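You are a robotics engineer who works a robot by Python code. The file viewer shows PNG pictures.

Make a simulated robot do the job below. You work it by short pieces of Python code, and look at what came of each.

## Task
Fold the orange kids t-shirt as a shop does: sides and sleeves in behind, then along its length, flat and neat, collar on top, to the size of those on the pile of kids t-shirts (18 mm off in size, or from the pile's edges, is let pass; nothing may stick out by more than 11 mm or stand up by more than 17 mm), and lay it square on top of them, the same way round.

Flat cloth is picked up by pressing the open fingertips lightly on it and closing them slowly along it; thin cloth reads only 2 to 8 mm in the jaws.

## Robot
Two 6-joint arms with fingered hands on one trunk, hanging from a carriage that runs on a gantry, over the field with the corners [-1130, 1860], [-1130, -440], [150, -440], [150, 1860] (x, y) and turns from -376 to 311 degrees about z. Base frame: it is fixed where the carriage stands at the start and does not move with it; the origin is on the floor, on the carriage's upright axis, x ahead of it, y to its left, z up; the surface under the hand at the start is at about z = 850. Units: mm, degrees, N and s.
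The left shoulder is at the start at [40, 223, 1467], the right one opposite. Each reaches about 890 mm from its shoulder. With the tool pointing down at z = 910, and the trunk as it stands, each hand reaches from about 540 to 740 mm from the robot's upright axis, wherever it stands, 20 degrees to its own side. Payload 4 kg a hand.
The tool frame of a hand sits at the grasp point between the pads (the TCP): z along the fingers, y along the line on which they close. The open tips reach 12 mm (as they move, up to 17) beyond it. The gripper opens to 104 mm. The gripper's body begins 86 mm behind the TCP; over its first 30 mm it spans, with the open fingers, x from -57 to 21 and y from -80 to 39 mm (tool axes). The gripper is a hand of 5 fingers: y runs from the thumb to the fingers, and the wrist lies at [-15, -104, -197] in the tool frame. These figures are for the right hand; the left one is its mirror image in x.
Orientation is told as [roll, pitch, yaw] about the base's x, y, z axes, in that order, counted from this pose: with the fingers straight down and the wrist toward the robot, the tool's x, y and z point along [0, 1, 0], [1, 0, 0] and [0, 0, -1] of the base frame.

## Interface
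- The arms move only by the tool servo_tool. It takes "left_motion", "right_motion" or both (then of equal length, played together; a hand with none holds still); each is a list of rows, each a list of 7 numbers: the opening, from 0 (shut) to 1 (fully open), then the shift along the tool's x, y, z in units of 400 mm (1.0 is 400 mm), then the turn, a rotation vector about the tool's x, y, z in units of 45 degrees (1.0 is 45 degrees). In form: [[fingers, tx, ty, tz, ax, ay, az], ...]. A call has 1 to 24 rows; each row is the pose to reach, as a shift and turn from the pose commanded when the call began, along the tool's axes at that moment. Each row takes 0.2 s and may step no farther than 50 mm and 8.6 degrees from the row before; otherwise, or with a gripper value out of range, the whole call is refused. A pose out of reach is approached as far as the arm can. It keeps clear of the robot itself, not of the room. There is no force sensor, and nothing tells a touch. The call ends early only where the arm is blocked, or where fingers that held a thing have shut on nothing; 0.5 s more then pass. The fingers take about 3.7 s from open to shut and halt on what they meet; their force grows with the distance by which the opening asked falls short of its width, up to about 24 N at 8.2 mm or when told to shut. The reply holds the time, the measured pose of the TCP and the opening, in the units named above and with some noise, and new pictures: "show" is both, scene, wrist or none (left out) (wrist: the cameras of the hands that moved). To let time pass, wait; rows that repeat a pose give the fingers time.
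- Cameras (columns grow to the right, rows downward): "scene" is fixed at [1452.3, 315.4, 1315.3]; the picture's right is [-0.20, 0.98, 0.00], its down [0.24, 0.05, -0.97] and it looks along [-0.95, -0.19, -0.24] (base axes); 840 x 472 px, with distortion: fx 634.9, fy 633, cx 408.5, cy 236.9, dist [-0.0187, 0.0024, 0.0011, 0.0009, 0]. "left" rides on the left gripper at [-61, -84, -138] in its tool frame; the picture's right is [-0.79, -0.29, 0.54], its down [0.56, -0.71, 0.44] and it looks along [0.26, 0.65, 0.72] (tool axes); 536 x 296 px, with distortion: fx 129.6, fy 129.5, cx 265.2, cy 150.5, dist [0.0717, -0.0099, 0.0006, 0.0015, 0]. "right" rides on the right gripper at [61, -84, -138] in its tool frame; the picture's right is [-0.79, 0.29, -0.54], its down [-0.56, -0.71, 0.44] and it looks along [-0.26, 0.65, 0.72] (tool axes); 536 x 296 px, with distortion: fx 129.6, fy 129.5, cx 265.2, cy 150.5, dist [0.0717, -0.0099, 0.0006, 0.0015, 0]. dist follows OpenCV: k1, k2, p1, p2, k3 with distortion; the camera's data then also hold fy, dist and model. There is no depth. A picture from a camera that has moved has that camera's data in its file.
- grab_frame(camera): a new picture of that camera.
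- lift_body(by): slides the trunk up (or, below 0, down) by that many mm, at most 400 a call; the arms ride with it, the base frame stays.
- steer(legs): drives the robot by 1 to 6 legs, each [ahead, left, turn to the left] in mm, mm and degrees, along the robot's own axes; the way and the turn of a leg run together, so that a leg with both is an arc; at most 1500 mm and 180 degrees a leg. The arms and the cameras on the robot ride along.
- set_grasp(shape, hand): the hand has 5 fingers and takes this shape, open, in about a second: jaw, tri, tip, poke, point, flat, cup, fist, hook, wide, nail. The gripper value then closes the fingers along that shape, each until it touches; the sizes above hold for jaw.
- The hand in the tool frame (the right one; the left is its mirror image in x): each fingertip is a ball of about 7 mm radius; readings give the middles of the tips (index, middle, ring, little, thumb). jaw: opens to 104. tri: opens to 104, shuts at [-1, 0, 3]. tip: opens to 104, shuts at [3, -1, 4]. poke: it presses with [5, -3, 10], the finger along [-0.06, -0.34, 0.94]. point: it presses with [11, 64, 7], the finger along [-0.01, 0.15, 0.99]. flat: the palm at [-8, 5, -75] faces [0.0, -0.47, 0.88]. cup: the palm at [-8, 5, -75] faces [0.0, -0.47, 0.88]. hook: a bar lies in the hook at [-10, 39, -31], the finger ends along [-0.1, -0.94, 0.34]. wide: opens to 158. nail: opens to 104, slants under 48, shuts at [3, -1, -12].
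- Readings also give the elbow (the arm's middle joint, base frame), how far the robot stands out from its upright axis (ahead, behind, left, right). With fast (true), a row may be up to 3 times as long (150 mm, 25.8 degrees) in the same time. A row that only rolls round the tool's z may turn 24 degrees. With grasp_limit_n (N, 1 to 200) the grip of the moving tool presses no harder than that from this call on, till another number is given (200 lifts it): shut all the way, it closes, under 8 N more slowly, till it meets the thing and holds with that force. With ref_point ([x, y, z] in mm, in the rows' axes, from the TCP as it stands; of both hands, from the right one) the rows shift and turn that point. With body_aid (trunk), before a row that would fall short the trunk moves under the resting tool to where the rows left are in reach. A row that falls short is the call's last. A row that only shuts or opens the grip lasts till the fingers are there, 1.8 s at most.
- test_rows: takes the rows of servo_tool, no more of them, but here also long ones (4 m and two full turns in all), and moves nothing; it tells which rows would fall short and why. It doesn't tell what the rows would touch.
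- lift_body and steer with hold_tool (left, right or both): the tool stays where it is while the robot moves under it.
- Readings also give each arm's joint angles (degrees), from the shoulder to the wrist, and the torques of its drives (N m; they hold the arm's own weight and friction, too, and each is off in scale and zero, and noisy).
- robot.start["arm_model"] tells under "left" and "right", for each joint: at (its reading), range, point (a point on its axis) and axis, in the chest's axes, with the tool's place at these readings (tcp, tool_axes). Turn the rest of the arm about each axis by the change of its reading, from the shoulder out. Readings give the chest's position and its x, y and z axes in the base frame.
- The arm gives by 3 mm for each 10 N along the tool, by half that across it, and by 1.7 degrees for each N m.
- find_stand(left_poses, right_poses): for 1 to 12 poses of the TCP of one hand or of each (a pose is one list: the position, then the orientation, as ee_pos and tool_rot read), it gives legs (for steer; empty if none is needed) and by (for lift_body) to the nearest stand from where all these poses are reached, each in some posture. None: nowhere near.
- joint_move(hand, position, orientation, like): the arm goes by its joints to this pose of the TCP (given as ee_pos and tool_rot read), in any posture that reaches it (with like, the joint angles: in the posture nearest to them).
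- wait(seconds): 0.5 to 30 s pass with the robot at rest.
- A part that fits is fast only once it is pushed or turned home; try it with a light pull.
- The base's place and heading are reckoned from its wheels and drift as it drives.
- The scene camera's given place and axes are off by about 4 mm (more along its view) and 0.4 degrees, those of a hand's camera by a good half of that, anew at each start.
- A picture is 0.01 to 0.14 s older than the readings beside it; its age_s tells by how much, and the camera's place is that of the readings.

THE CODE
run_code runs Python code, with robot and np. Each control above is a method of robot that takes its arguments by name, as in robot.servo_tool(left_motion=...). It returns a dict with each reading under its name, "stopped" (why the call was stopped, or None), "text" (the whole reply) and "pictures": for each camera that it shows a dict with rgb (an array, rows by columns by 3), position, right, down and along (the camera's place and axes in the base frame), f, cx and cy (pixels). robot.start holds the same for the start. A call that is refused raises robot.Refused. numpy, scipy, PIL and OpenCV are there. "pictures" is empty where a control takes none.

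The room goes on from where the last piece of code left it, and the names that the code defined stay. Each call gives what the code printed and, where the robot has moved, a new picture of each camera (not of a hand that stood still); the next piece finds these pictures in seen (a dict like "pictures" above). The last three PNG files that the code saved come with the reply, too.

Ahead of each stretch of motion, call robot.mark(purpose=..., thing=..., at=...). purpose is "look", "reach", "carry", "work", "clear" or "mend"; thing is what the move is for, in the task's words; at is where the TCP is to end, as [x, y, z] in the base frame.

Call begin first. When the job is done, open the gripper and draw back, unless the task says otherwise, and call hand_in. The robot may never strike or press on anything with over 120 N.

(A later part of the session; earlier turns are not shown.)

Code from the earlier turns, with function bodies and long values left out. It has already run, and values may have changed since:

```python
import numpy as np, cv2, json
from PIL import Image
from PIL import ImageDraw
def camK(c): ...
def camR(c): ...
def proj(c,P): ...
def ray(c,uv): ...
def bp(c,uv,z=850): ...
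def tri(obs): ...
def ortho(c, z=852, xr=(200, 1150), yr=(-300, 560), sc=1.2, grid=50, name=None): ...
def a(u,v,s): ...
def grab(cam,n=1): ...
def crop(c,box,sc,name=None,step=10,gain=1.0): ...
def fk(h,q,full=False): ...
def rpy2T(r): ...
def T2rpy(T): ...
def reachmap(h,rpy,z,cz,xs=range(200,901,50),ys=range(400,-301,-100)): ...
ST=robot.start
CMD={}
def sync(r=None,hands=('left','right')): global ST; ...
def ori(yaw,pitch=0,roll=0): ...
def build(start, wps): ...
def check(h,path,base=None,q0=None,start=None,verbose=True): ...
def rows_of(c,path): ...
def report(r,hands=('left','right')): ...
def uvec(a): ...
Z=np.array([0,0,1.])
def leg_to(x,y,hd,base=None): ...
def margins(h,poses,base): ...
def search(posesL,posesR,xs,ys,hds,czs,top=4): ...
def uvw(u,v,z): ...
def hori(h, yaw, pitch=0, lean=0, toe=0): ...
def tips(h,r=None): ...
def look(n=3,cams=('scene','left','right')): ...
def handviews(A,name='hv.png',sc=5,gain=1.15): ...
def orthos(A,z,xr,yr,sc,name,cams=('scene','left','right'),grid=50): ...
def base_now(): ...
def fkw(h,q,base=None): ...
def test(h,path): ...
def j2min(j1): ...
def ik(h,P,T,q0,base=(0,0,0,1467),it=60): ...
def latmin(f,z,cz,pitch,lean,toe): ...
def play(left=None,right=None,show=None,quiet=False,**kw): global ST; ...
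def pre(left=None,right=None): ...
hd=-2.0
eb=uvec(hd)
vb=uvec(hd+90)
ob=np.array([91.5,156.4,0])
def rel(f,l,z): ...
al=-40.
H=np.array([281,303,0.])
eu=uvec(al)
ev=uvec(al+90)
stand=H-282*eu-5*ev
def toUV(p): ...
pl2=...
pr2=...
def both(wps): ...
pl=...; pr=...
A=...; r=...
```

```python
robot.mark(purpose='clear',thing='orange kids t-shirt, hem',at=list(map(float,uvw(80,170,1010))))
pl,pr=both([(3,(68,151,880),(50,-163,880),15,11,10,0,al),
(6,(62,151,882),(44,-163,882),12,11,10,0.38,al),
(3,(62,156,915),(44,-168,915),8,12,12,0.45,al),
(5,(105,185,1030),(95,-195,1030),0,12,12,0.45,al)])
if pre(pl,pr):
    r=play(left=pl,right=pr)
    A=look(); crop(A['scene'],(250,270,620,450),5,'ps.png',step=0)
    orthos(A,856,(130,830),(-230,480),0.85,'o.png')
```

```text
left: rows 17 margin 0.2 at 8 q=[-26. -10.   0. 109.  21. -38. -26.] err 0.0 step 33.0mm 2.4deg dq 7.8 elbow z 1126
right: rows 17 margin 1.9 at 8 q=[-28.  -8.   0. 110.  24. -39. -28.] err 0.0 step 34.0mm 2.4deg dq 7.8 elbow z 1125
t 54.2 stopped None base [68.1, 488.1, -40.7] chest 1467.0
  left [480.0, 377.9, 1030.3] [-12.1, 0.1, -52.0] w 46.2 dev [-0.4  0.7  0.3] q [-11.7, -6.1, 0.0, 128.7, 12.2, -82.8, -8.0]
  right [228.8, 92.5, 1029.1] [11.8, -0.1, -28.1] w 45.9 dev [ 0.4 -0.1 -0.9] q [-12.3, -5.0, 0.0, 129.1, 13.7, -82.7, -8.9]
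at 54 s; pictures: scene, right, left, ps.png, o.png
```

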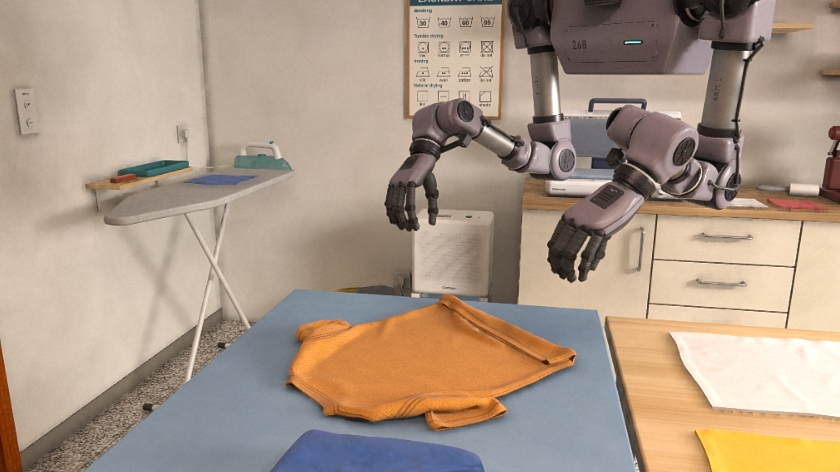

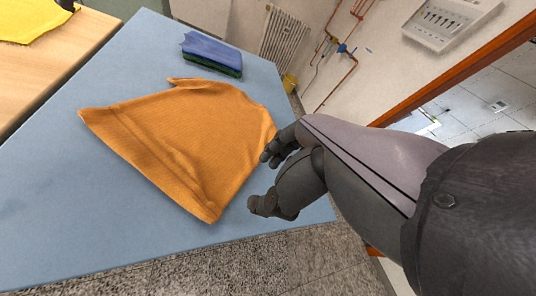

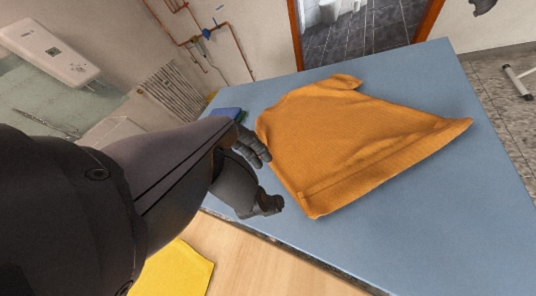

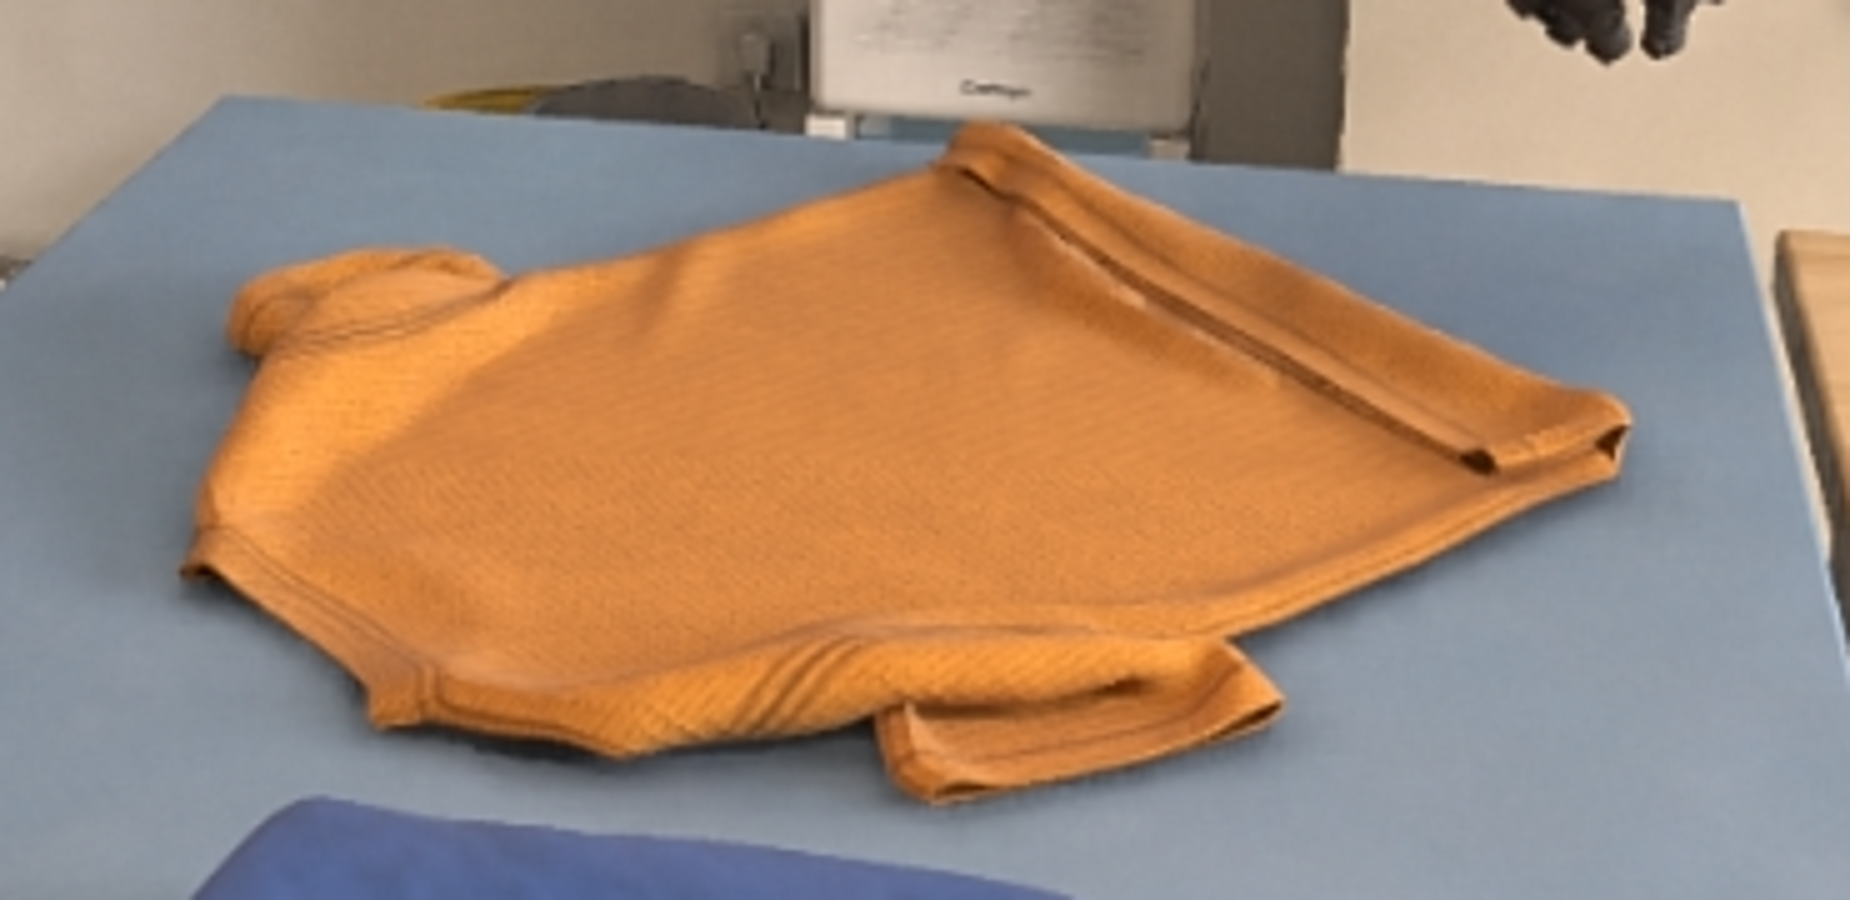

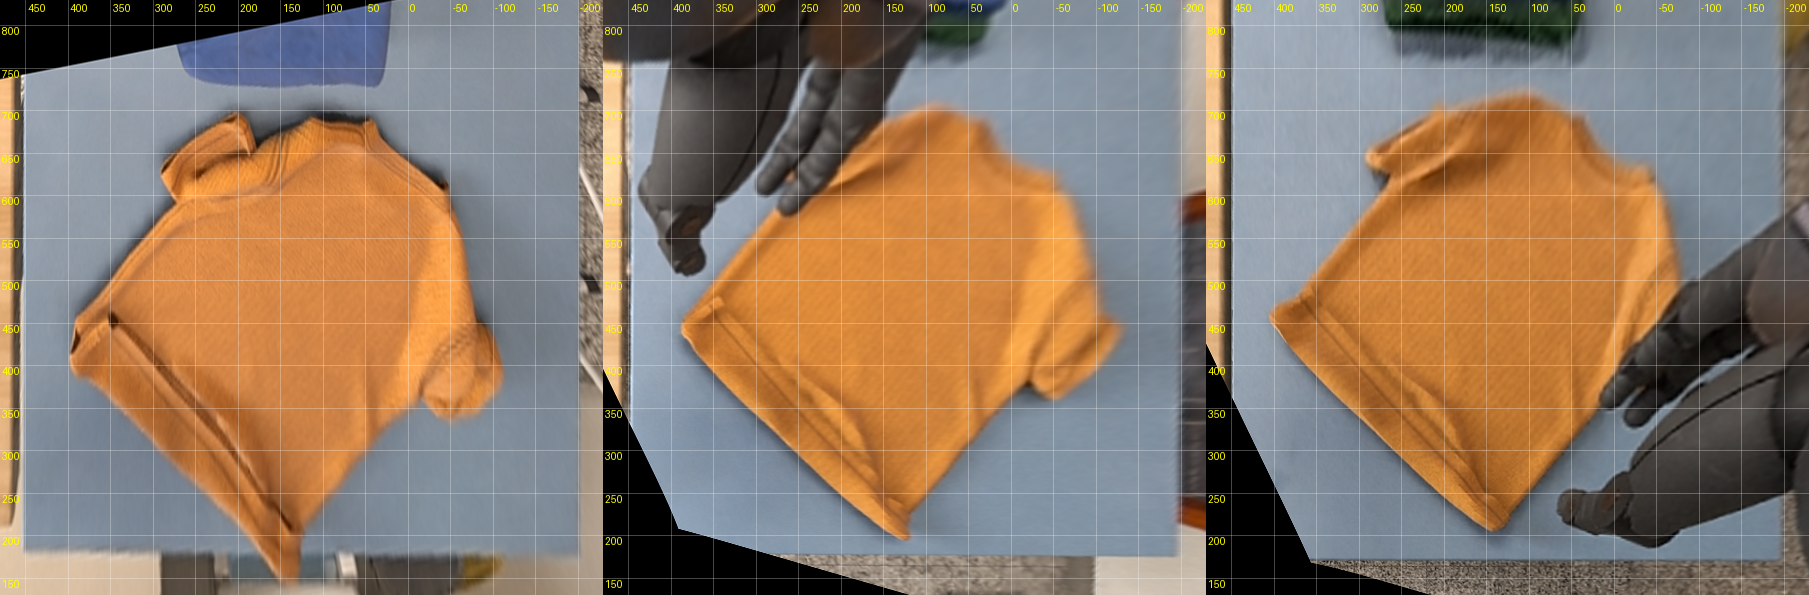

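```python
def orthoUV(c,z=856,ur=(-30,540),vr=(-320,320),sc=1.0,grid=50,gain=1.0):
    Hh=int((ur[1]-ur[0])*sc);W=int((vr[1]-vr[0])*sc)
    U=ur[1]-(np.arange(Hh)+.5)/sc; V=vr[1]-(np.arange(W)+.5)/sc
    P=H+U[:,None,None]*eu+V[None,:,None]*ev+Z*z
    uv=proj(c,P).astype(np.float32)
    I=Image.fromarray(np.clip(cv2.remap(c['rgb'],uv[...,0],uv[...,1],cv2.INTER_CUBIC)*gain,0,255).astype(np.uint8))
    d=ImageDraw.Draw(I,'RGBA')
    if grid:
        for x in range(int(np.ceil(ur[0]/grid))*grid,int(ur[1]),grid):
            v=(ur[1]-x)*sc; d.line([(0,v),(W,v)],fill=(255,255,255,60)); d.text((2,v),str(x),fill=(255,255,0,255))
        for y in range(int(np.ceil(vr[0]/grid))*grid,int(vr[1]),grid):
            u=(vr[1]-y)*sc; d.line([(u,0),(u,Hh)],fill=(255,255,255,60)); d.text((u+2,2),str(y),fill=(255,255,0,255))
    return I
def orthosUV(A,name,cams=('scene','left','right'),**kw):
    I=[orthoUV(A[k],**kw) for k in cams]
    W,Hh=I[0].size; o=Image.new('RGB',(len(I)*W,Hh))
    for i,im in enumerate(I): o.paste(im,(i*W,0))
    o.save(name)
A2=look(8)
orthosUV(A2,'o.png',z=860,ur=(0,540),vr=(-290,290),sc=1.1)
crop(A2['left'],(240,55,490,235),7,'pl.png',step=0,gain=1.2)
crop(A2['right'],(60,60,300,240),7,'pr.png',step=0,gain=1.2)
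```

```text
at 54 s; pictures: o.png, pl.png, pr.png
```

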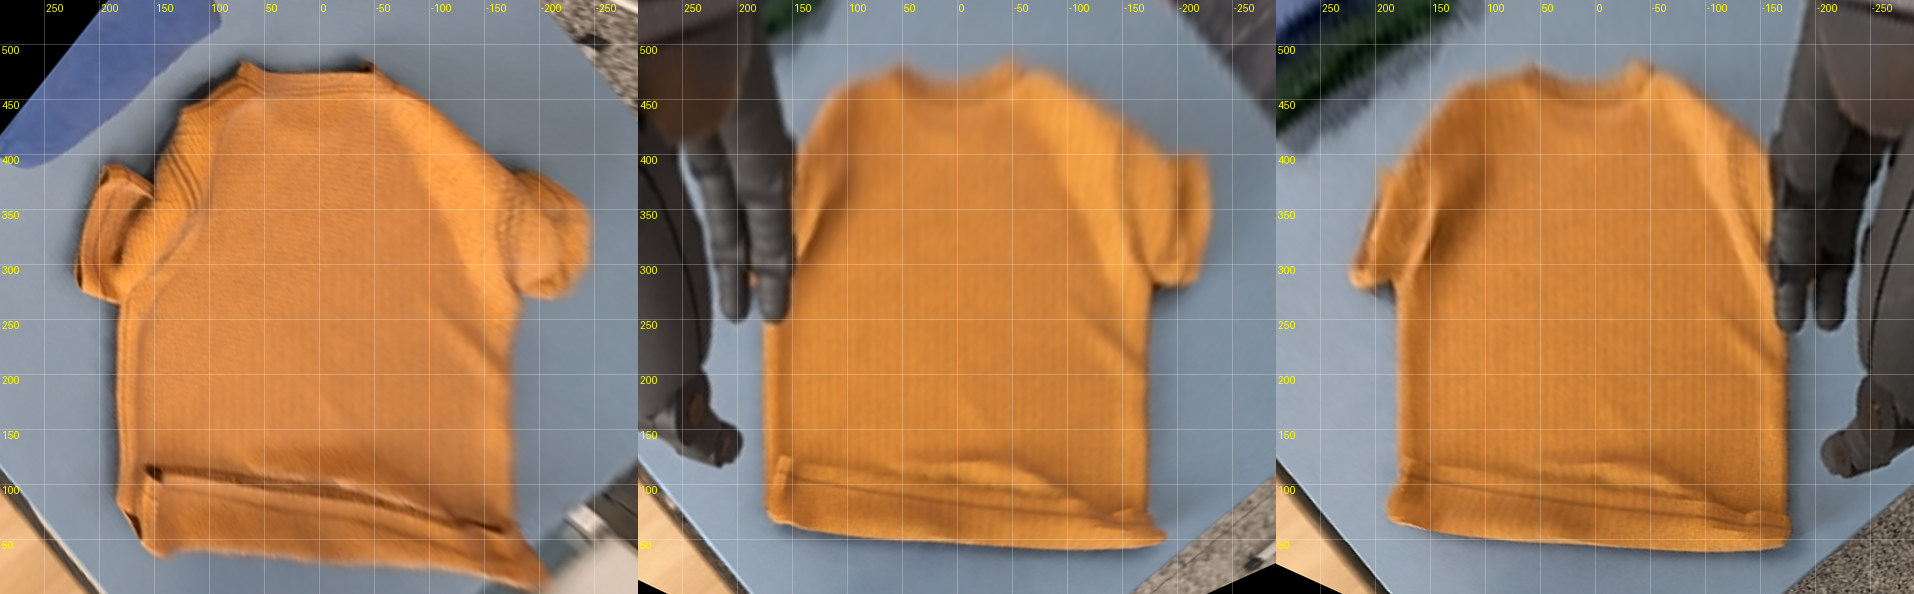

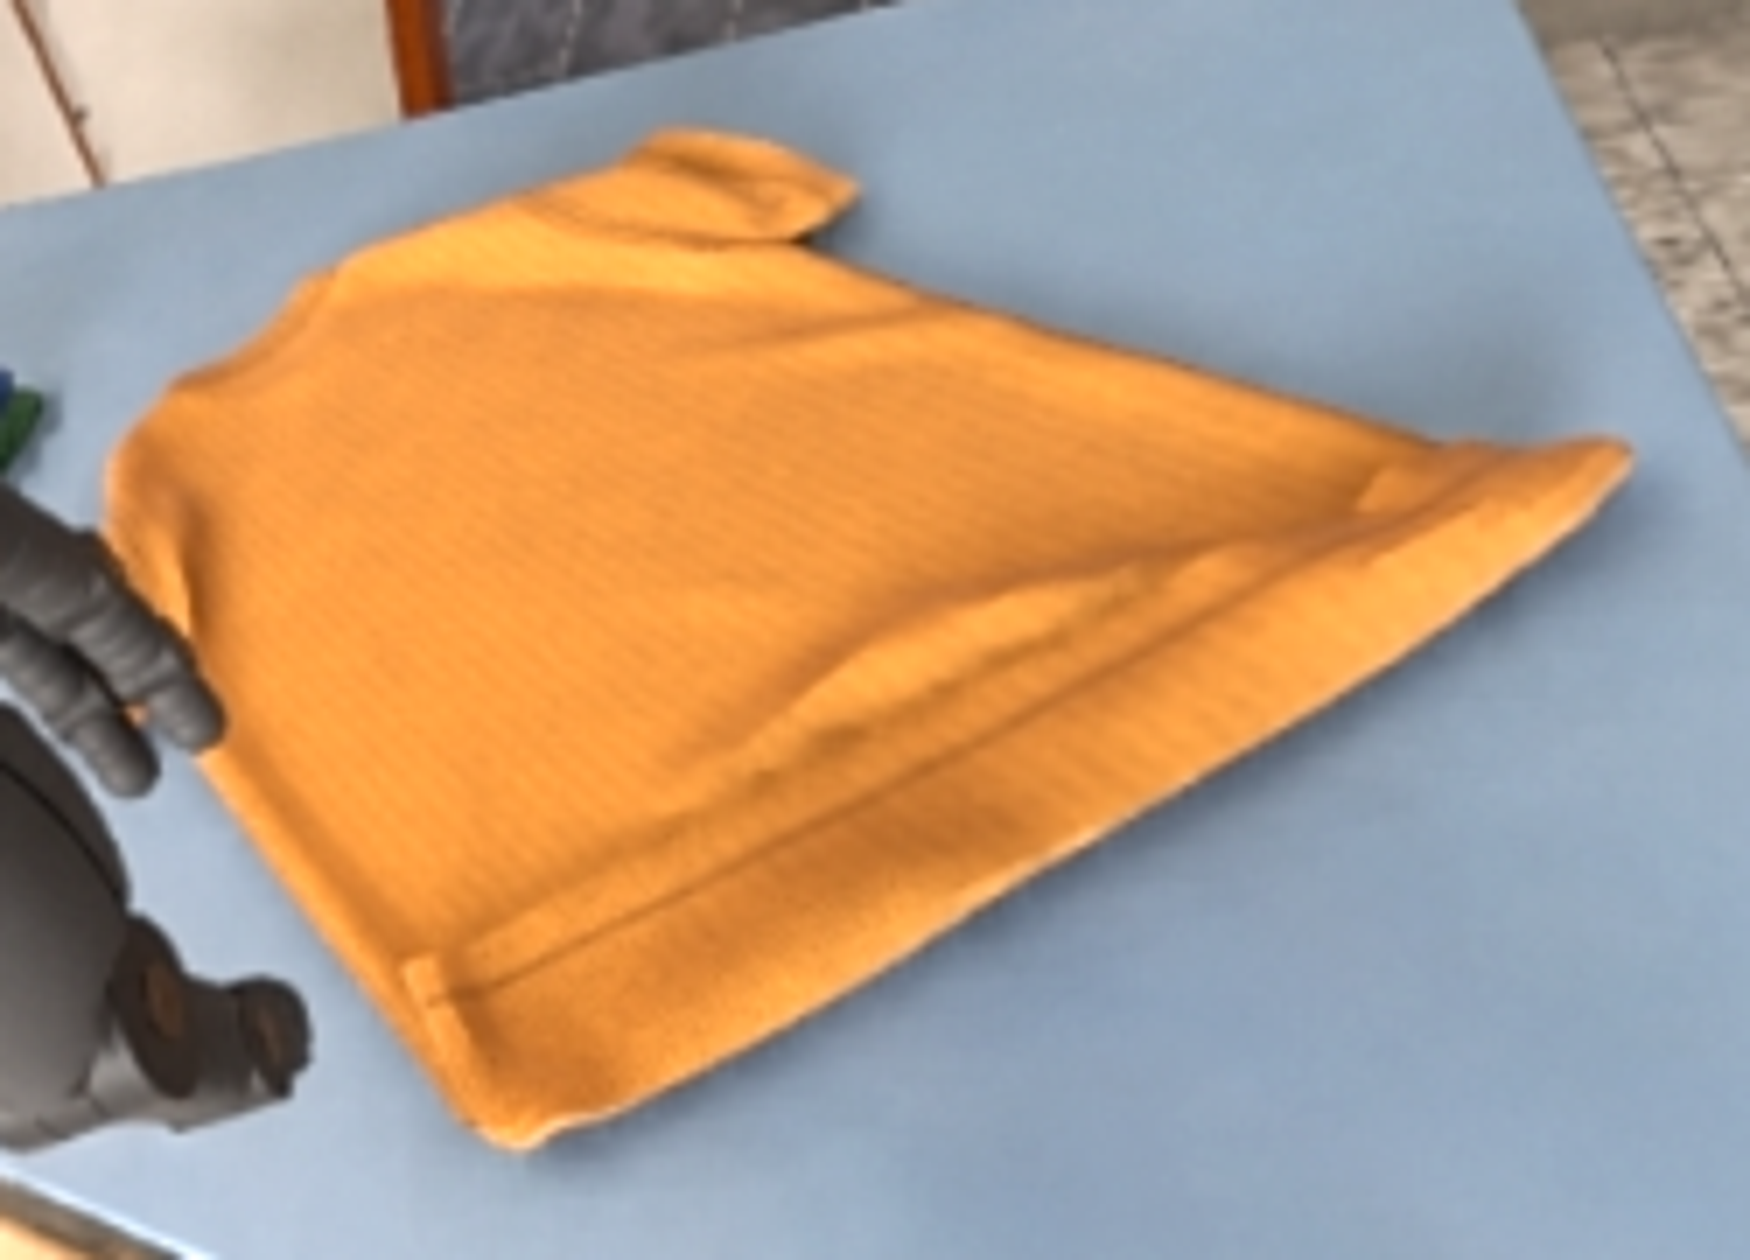

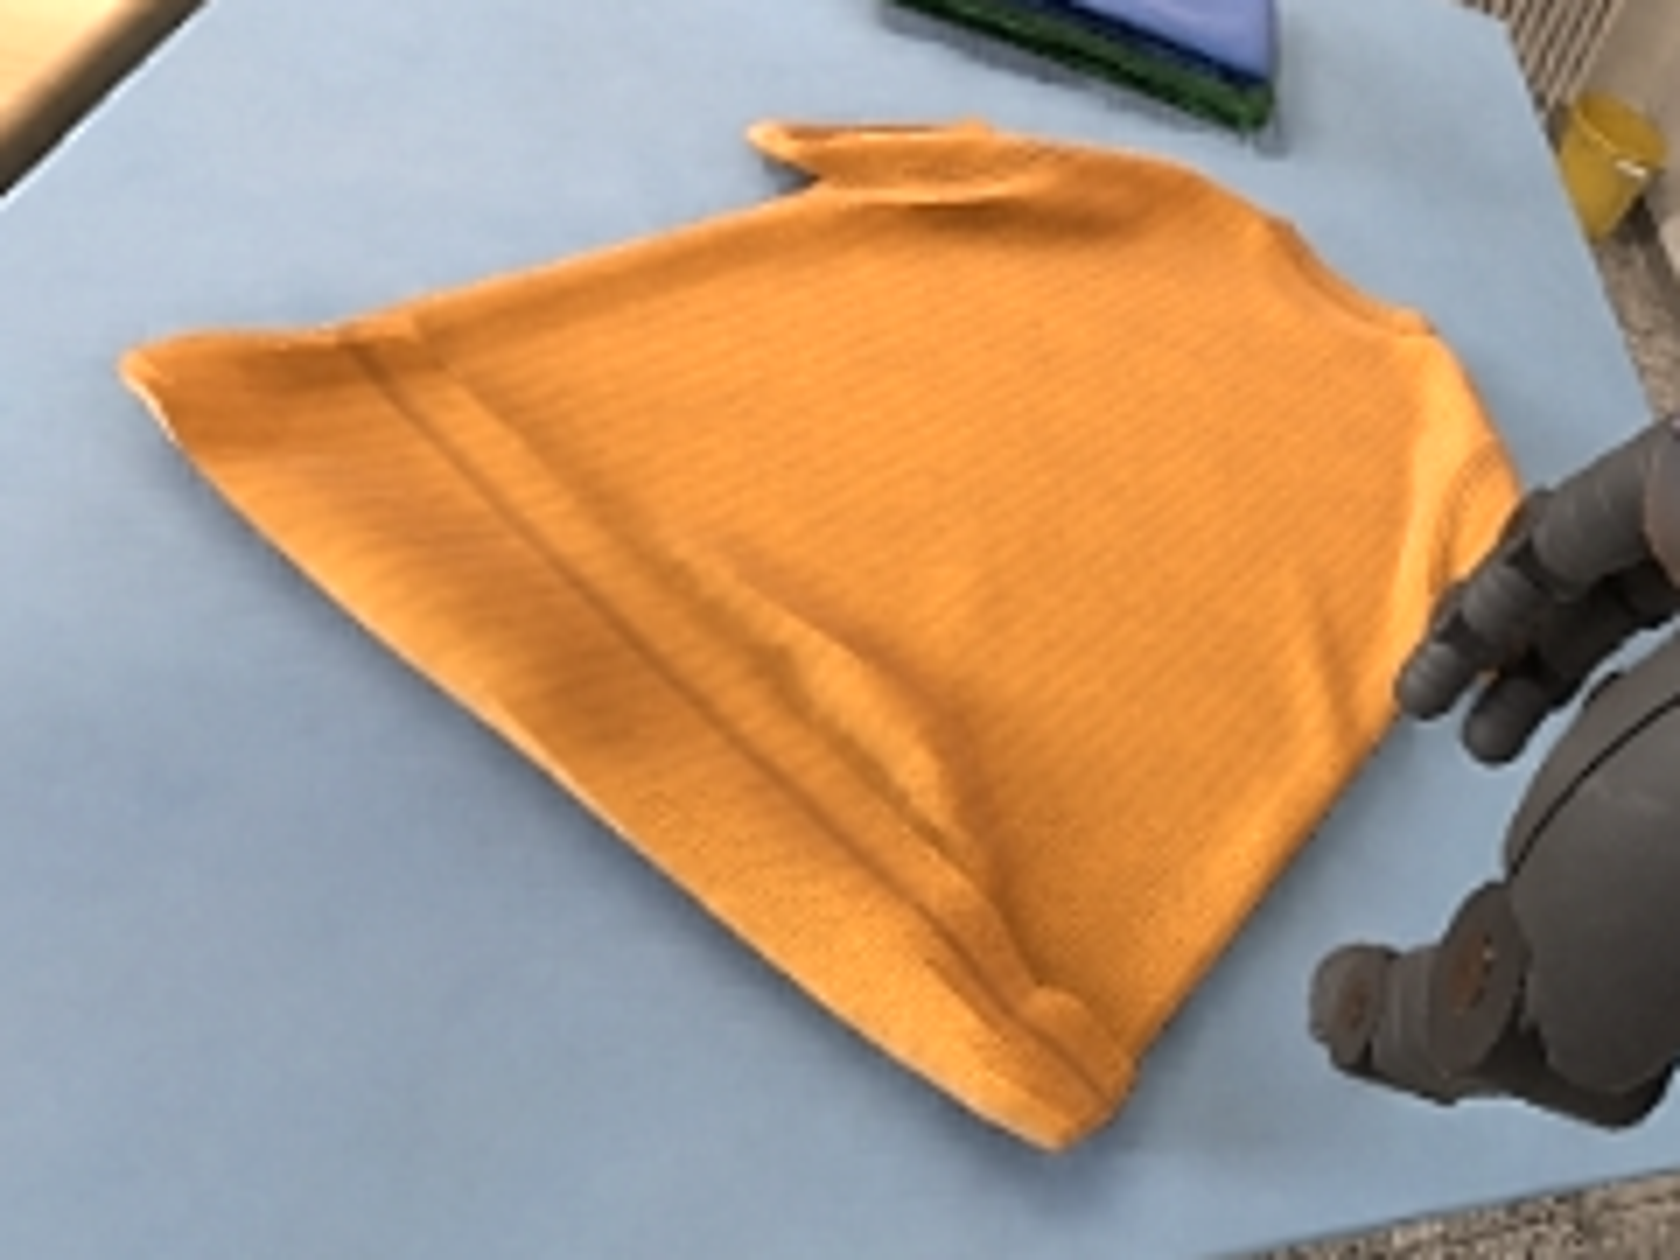

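```python
TIP={1.0:np.array([[11,58,3],[-10.5,59,4],[-31,59,0],[-55,55,-18],[0,-59.5,2.]]),
0.75:np.array([[9.6,44.7,4.5],[-10,45.5,3.6],[-30.6,46,0],[-52,42.5,-13],[0,-44,2.8]]),
0.44:np.array([[7.8,29.5,4],[-10.3,29.6,3.5],[-29,31,.4],[-50,31,-12.4],[0,-30.6,3]]),
0.0:np.array([[6,7,4],[-10,7,4],[-26,6,0],[-45,8,-12],[0,-6,2.5]])}
def tiploc(h,g):
    ks=sorted(TIP); T=np.array([[np.interp(g,ks,[TIP[k][i,j] for k in ks]) for j in range(3)] for i in range(5)])
    if h=='left': T[:,0]*=-1
    return T
def at_tip(h,T,g,p,i=1):
    # TCP position so that tip i is over p (x,y) and the lowest ball's underside is at p.z
    W=tiploc(h,g)@T.T; P=np.array(p,float)-W[i]; P[2]=p[2]+7-W[:,2].min(); return P
def sweepplan(lean,toe,vv):
    out=[]
    for h,sg,u0 in (('left',1,140),('right',-1,108)):
        T=hori(h,al,-3,lean,toe); v=3+sg*vv
        f=lambda u,z: at_tip(h,T,1.0,uvw(u,v,z))
        out.append(build(CMD[h],[(8,f(u0+8,905),T,0.95),(4,f(u0,859),T,1.0),(2,f(u0-12,856.5),T,1.0),(12,f(-12,856),T,1.0),(2,f(-30,862),T,1.0),(5,f(30,960),hori(h,al,-3,lean+4,toe),1.0)]))
    return out
for lean,toe,vv in ((8,30,125),(8,38,115),(8,45,105),(11,30,120)):
    pl,pr=sweepplan(lean,toe,vv); print(lean,toe,vv); check('left',pl,start=CMD['left']); check('right',pr,start=CMD['right'])
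```

```text
8 30 125
left: rows 33 margin -2.9 at 27 q=[-40. -12.   0. 120.  20. -58. -43.] err 0.0 step 37.8mm 2.3deg dq 7.3 elbow z 1127
right: rows 33 margin -5.0 at 32 q=[-29. -15.   0. 133.  16. -83. -35.] err 0.0 step 37.8mm 2.3deg dq 7.3 elbow z 1128
8 38 115
left: rows 33 margin -0.9 at 27 q=[-38. -10.   0. 120.  23. -63. -49.] err 0.0 step 37.8mm 3.3deg dq 7.0 elbow z 1125
right: rows 33 margin -2.6 at 31 q=[-31. -13.   0. 129.  21. -81. -43.] err 0.0 step 37.8mm 3.3deg dq 7.0 elbow z 1127
8 45 105
left: rows 33 margin 0.1 at 27 q=[-35.  -9.   0. 119.  24. -68. -54.] err 0.0 step 37.8mm 4.2deg dq 6.8 elbow z 1124
right: rows 33 margin -1.6 at 31 q=[-28. -12.   0. 128.  22. -85. -48.] err 0.0 step 37.8mm 4.2deg dq 6.8 elbow z 1127
11 30 120
left: rows 33 margin -1.4 at 27 q=[-39. -11.   0. 120.  23. -60. -41.] err 0.0 step 37.8mm 2.3deg dq 7.1 elbow z 1127
right: rows 33 margin -3.0 at 31 q=[-33. -13.   0. 130.  20. -77. -36.] err 0.0 step 37.8mm 2.3deg dq 7.1 elbow z 1128
at 54 s; pictures: none, as the robot has not moved
```

```python
def sweepplan(lean,toe,vv):
    out=[]
    for h,sg,u0 in (('left',1,142),('right',-1,110)):
        T=hori(h,al,-3,lean,toe); v=sg*vv-1
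        f=lambda u,z,dv=0: at_tip(h,T,1.0,uvw(u,v+sg*dv,z))
        out.append(build(CMD[h],[(8,f(u0+8,905),T,0.95),(4,f(u0,859),T,1.0),(2,f(u0-12,856.5),T,1.0),(12,f(-12,856,4),T,1.0),(2,f(-28,864,8),T,1.0),(5,f(60,990,40),hori(h,al,-3,lean+2,toe),1.0)]))
    return out
pl,pr=sweepplan(10,34,135)
if pre(pl,pr):
    robot.mark(purpose='mend',thing='orange kids t-shirt: turn the hem back flat',at=list(map(float,pl[25][0])))
    r=play(left=pl[:20],right=pr[:20])
    A=look(); handviews(A); crop(A['scene'],(250,270,620,450),5,'ps.png',step=0)
```

```text
left: rows 33 margin 4.2 at 24 q=[-34.  -5.   0. 117.  25. -62. -41.] err 0.0 step 50.6mm 2.8deg dq 7.3 elbow z 1124
right: rows 33 margin 4.3 at 4 q=[-15.  -7.   0. 120.  18. -78. -26.] err 0.0 step 50.6mm 2.8deg dq 7.0 elbow z 1126
t 58.7 stopped None base [68.1, 488.1, -40.7] chest 1467.0
  left [388.4, 420.2, 872.5] [-9.9, 2.8, -73.9] w 97.7 dev [-0.1  0.7  0.6] q [-23.6, -5.4, 0.0, 111.5, 23.6, -65.6, -38.3]
  right [171.6, 185.2, 870.9] [10.0, 3.0, -6.2] w 96.6 dev [ 0.6 -0.5 -1. ] q [-24.7, -5.7, 0.0, 112.0, 24.1, -66.1, -40.1]
at 62 s; pictures: scene, right, left, hv.png, ps.png
```

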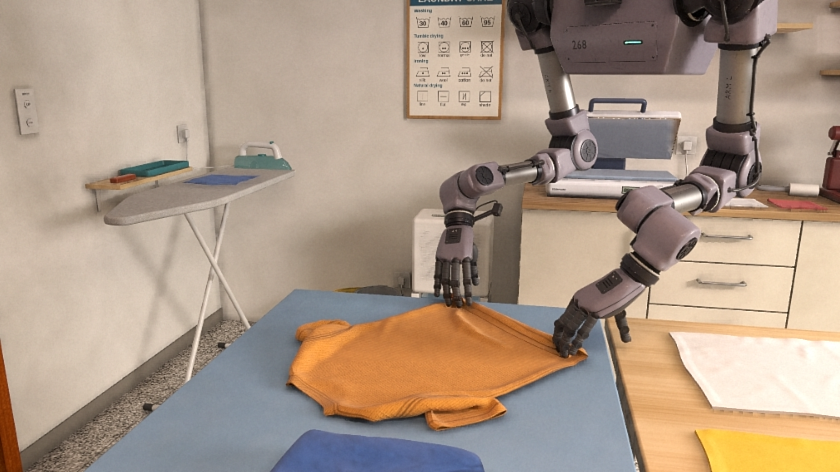

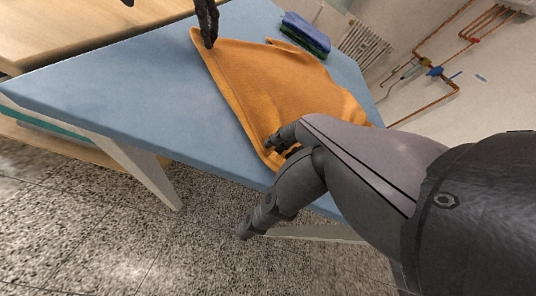

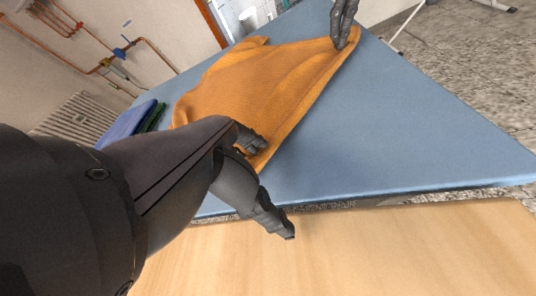

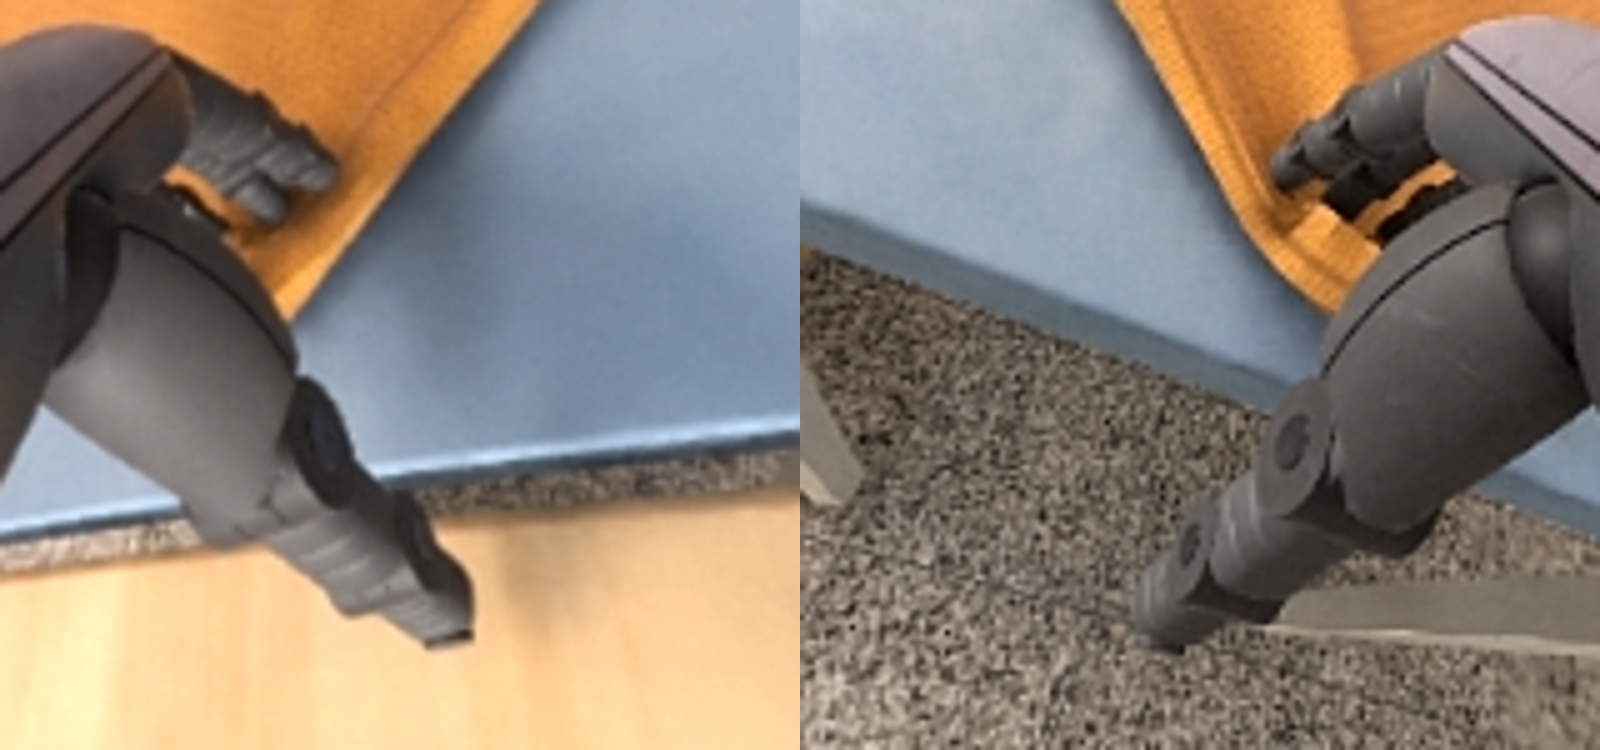

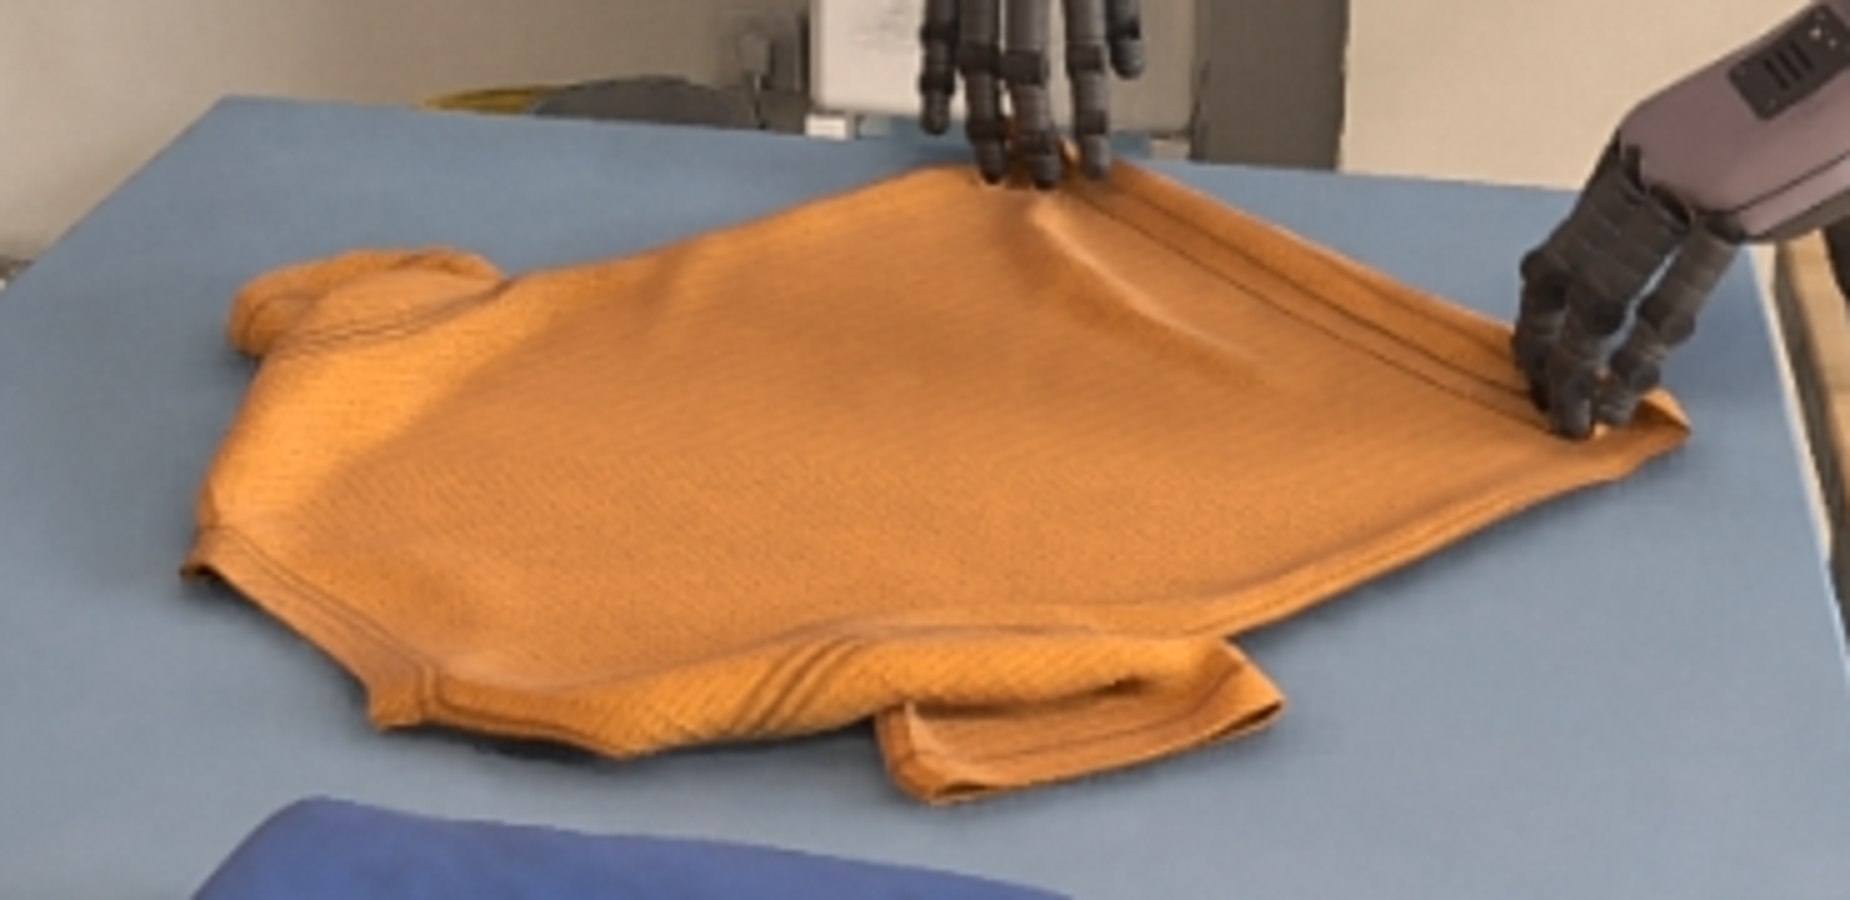

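```python
out=[]
for h,sg in (('left',1),('right',-1)):
    T=hori(h,al,-3,10,34); v=sg*137-1
    f=lambda u,z,dv=0: at_tip(h,T,1.0,uvw(u,v+sg*dv,z))
    out.append(build(CMD[h],[(5,f(5,855,3),T,1.0),(4,f(-30,854.5,6),T,1.0),(2,f(-40,868,10),T,1.0),(7,f(70,1000,45),hori(h,al,-3,12,30),0.9)]))
pl,pr=out
if pre(pl,pr):
    r=play(left=pl,right=pr)
    A=look(); crop(A['scene'],(250,270,620,450),5,'ps.png',step=0); orthosUV(A,'o.png',z=858,ur=(-50,540),vr=(-290,290),sc=1.1)
```

```text
left: rows 18 margin 4.8 at 7 q=[-37.  -5.   0. 118.  27. -60. -42.] err 0.0 step 40.6mm 0.7deg dq 5.8 elbow z 1144
right: rows 18 margin 5.0 at 0 q=[-26.  -5.   0. 113.  24. -66. -41.] err 0.0 step 40.6mm 0.7deg dq 5.9 elbow z 1141
t 68.3 stopped None base [68.0, 488.1, -40.7] chest 1467.0
  left [425.0, 452.2, 1016.6] [-11.8, 3.2, -70.2] w 91.0 dev [-0.5  1.9  0.8] q [-24.1, 9.7, 0.0, 136.7, 30.7, -83.2, -14.6]
  right [159.5, 133.5, 1014.9] [11.8, 3.0, -10.0] w 94.3 dev [-0.2 -0.  -0.9] q [-22.2, 8.6, 0.0, 135.4, 31.0, -84.5, -16.5]
at 68 s; pictures: scene, right, left, ps.png, o.png
```

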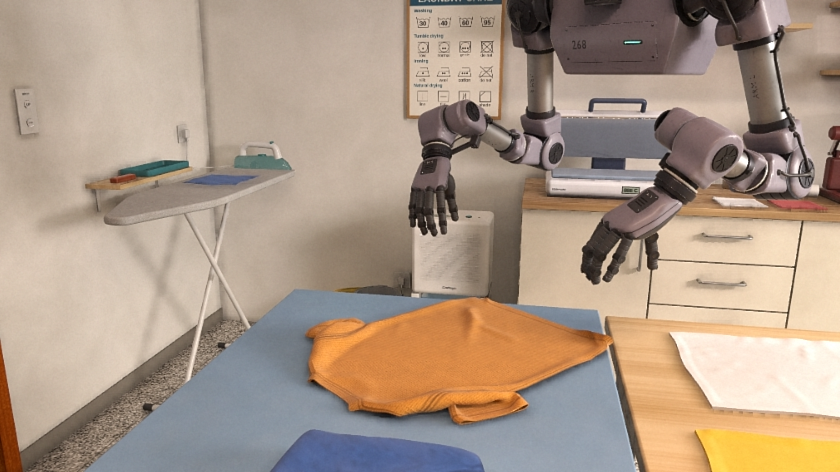

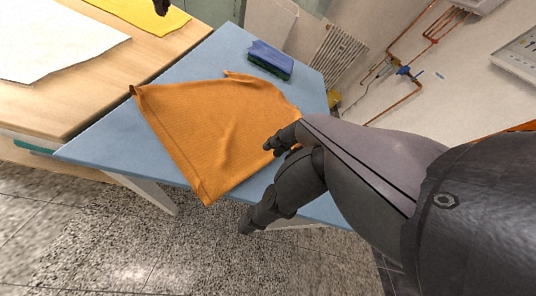

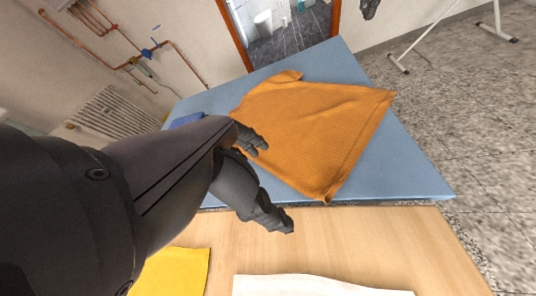

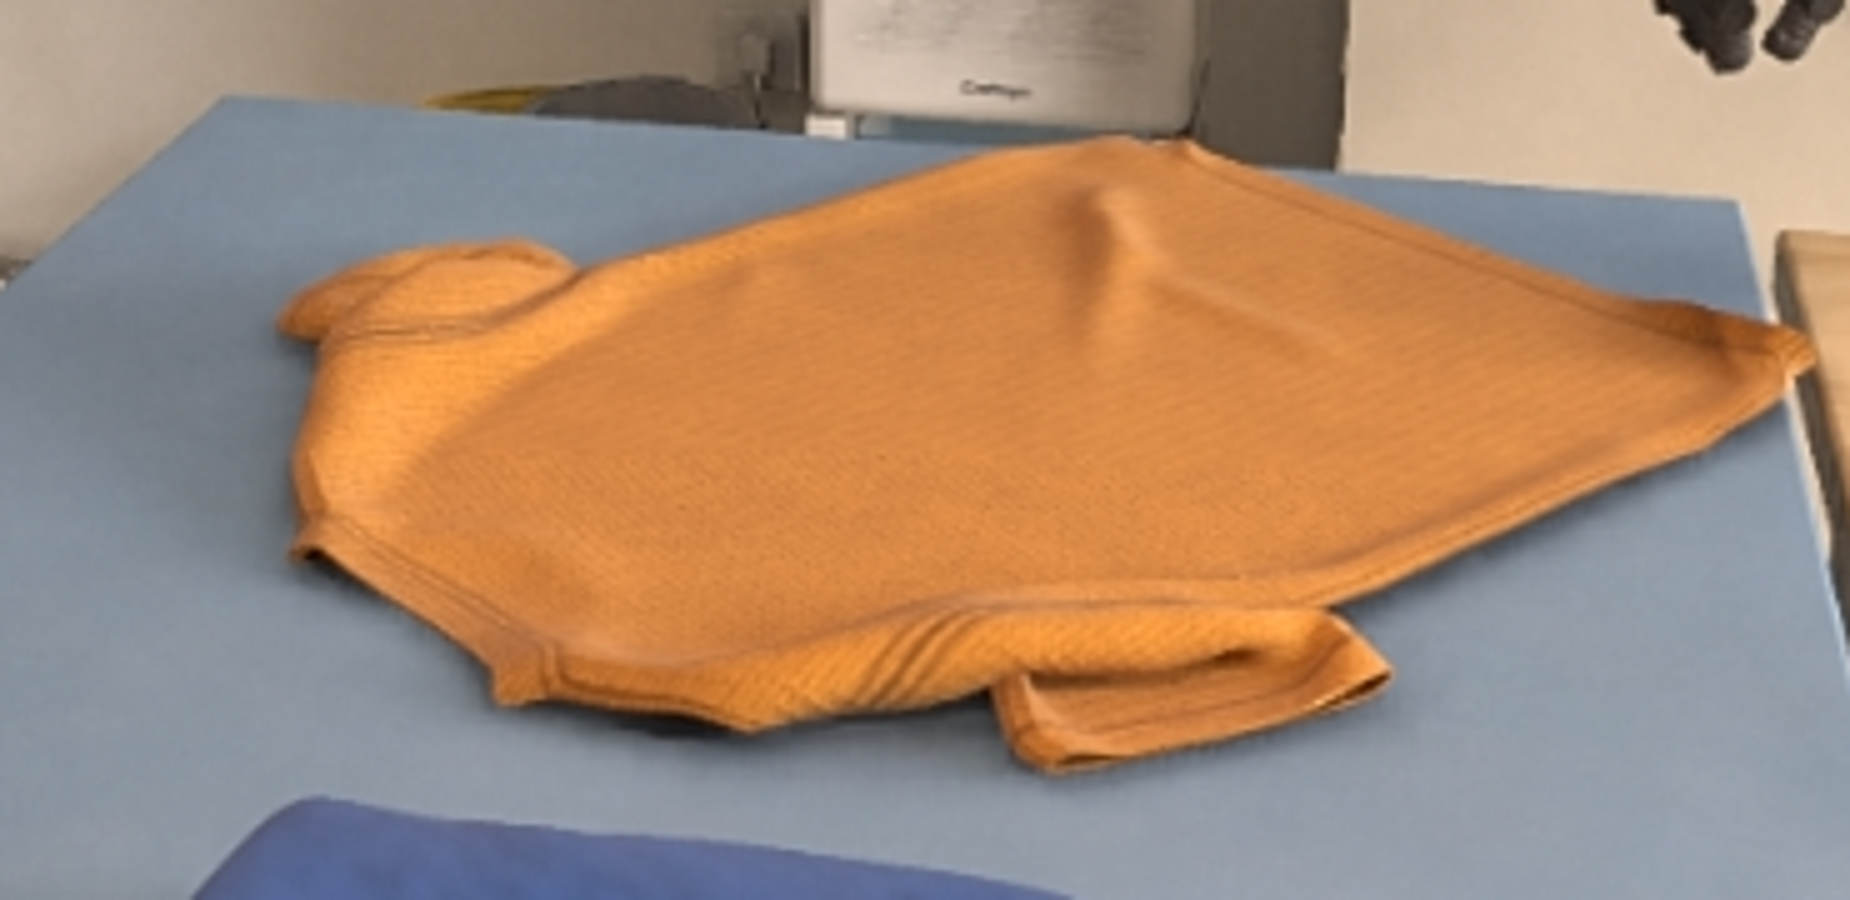

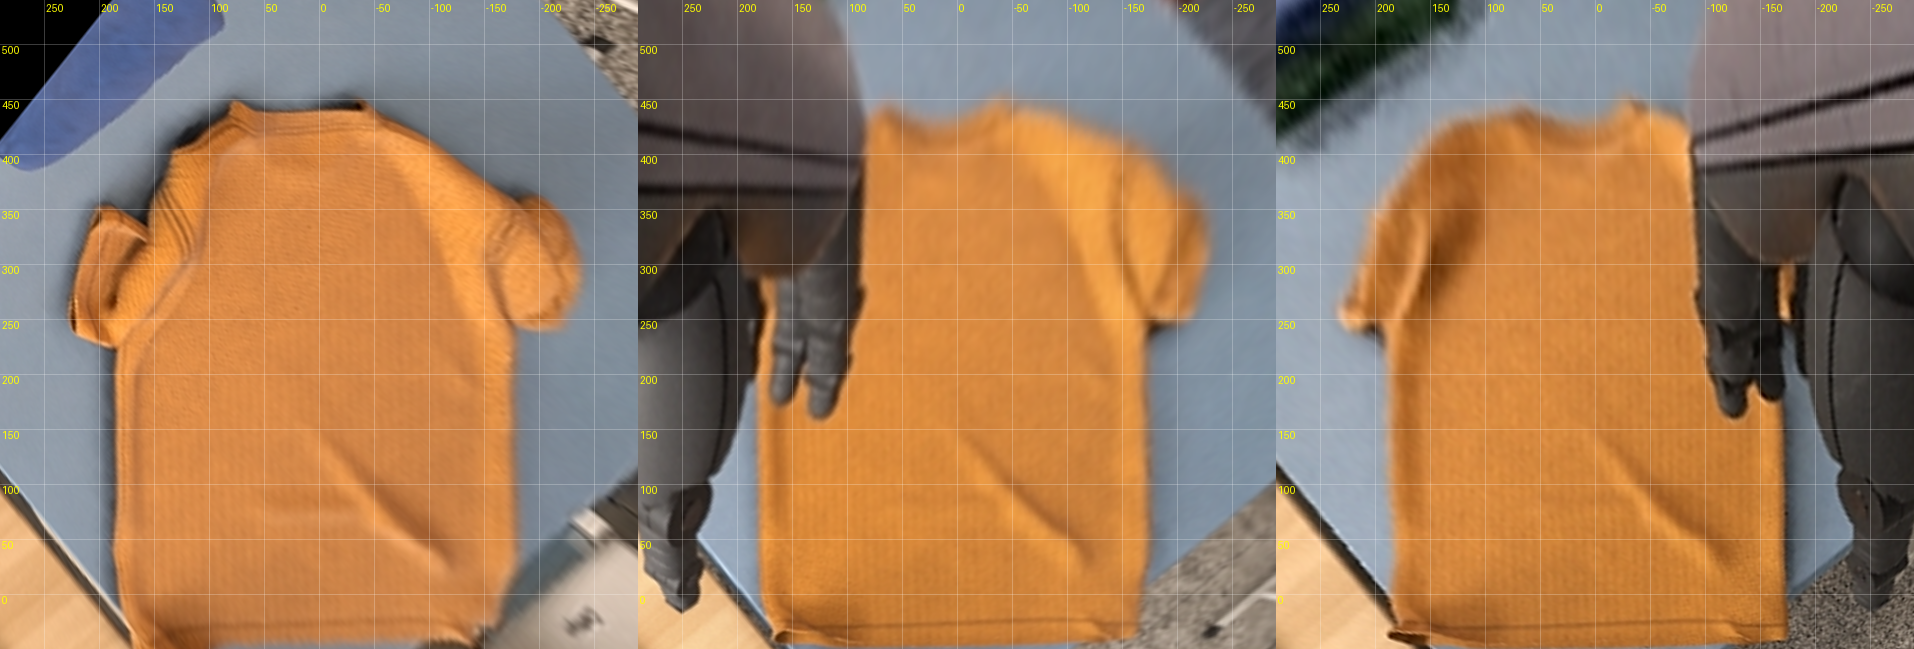

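```python
robot.mark(purpose='mend',thing='orange kids t-shirt: draw the sleeves out flat',at=list(map(float,uvw(320,-210,865))))
pl,pr=both([(10,(285,245,965),(285,-250,965),0,5,12,0.4,al)])
if pre(pl,pr):
    r=play(left=pl,right=pr)
    A=look(5); orthosUV(A,'o.png',z=862,ur=(180,480),vr=(-290,290),sc=1.1)
    crop(A['left'],(230,90,410,250),8,'pl.png',step=0,gain=1.2)
    crop(A['right'],(120,90,300,250),8,'pr.png',step=0,gain=1.2)
```

```text
left: rows 10 margin 11.4 at 0 q=[-20.   8.   0. 133.  29. -83. -14.] err 0.0 step 27.7mm 1.9deg dq 6.6 elbow z 1123
right: rows 10 margin 12.4 at 0 q=[-18.   8.   0. 132.  30. -84. -16.] err 0.0 step 27.7mm 1.9deg dq 6.7 elbow z 1123
t 71.4 stopped None base [68.1, 488.1, -40.7] chest 1467.0
  left [656.2, 308.9, 964.2] [-4.9, 0.3, -51.9] w 42.5 dev [-0.6  1.4 -0.8] q [14.7, 2.7, 0.0, 86.4, 14.3, -65.9, -10.9]
  right [338.8, -71.7, 964.5] [4.8, -0.1, -28.0] w 41.4 dev [ 0.2  0.  -0.5] q [16.3, 1.9, 0.0, 84.4, 14.7, -65.5, -13.1]
at 71 s; pictures: scene, right, left, o.png, pl.png, pr.png
```

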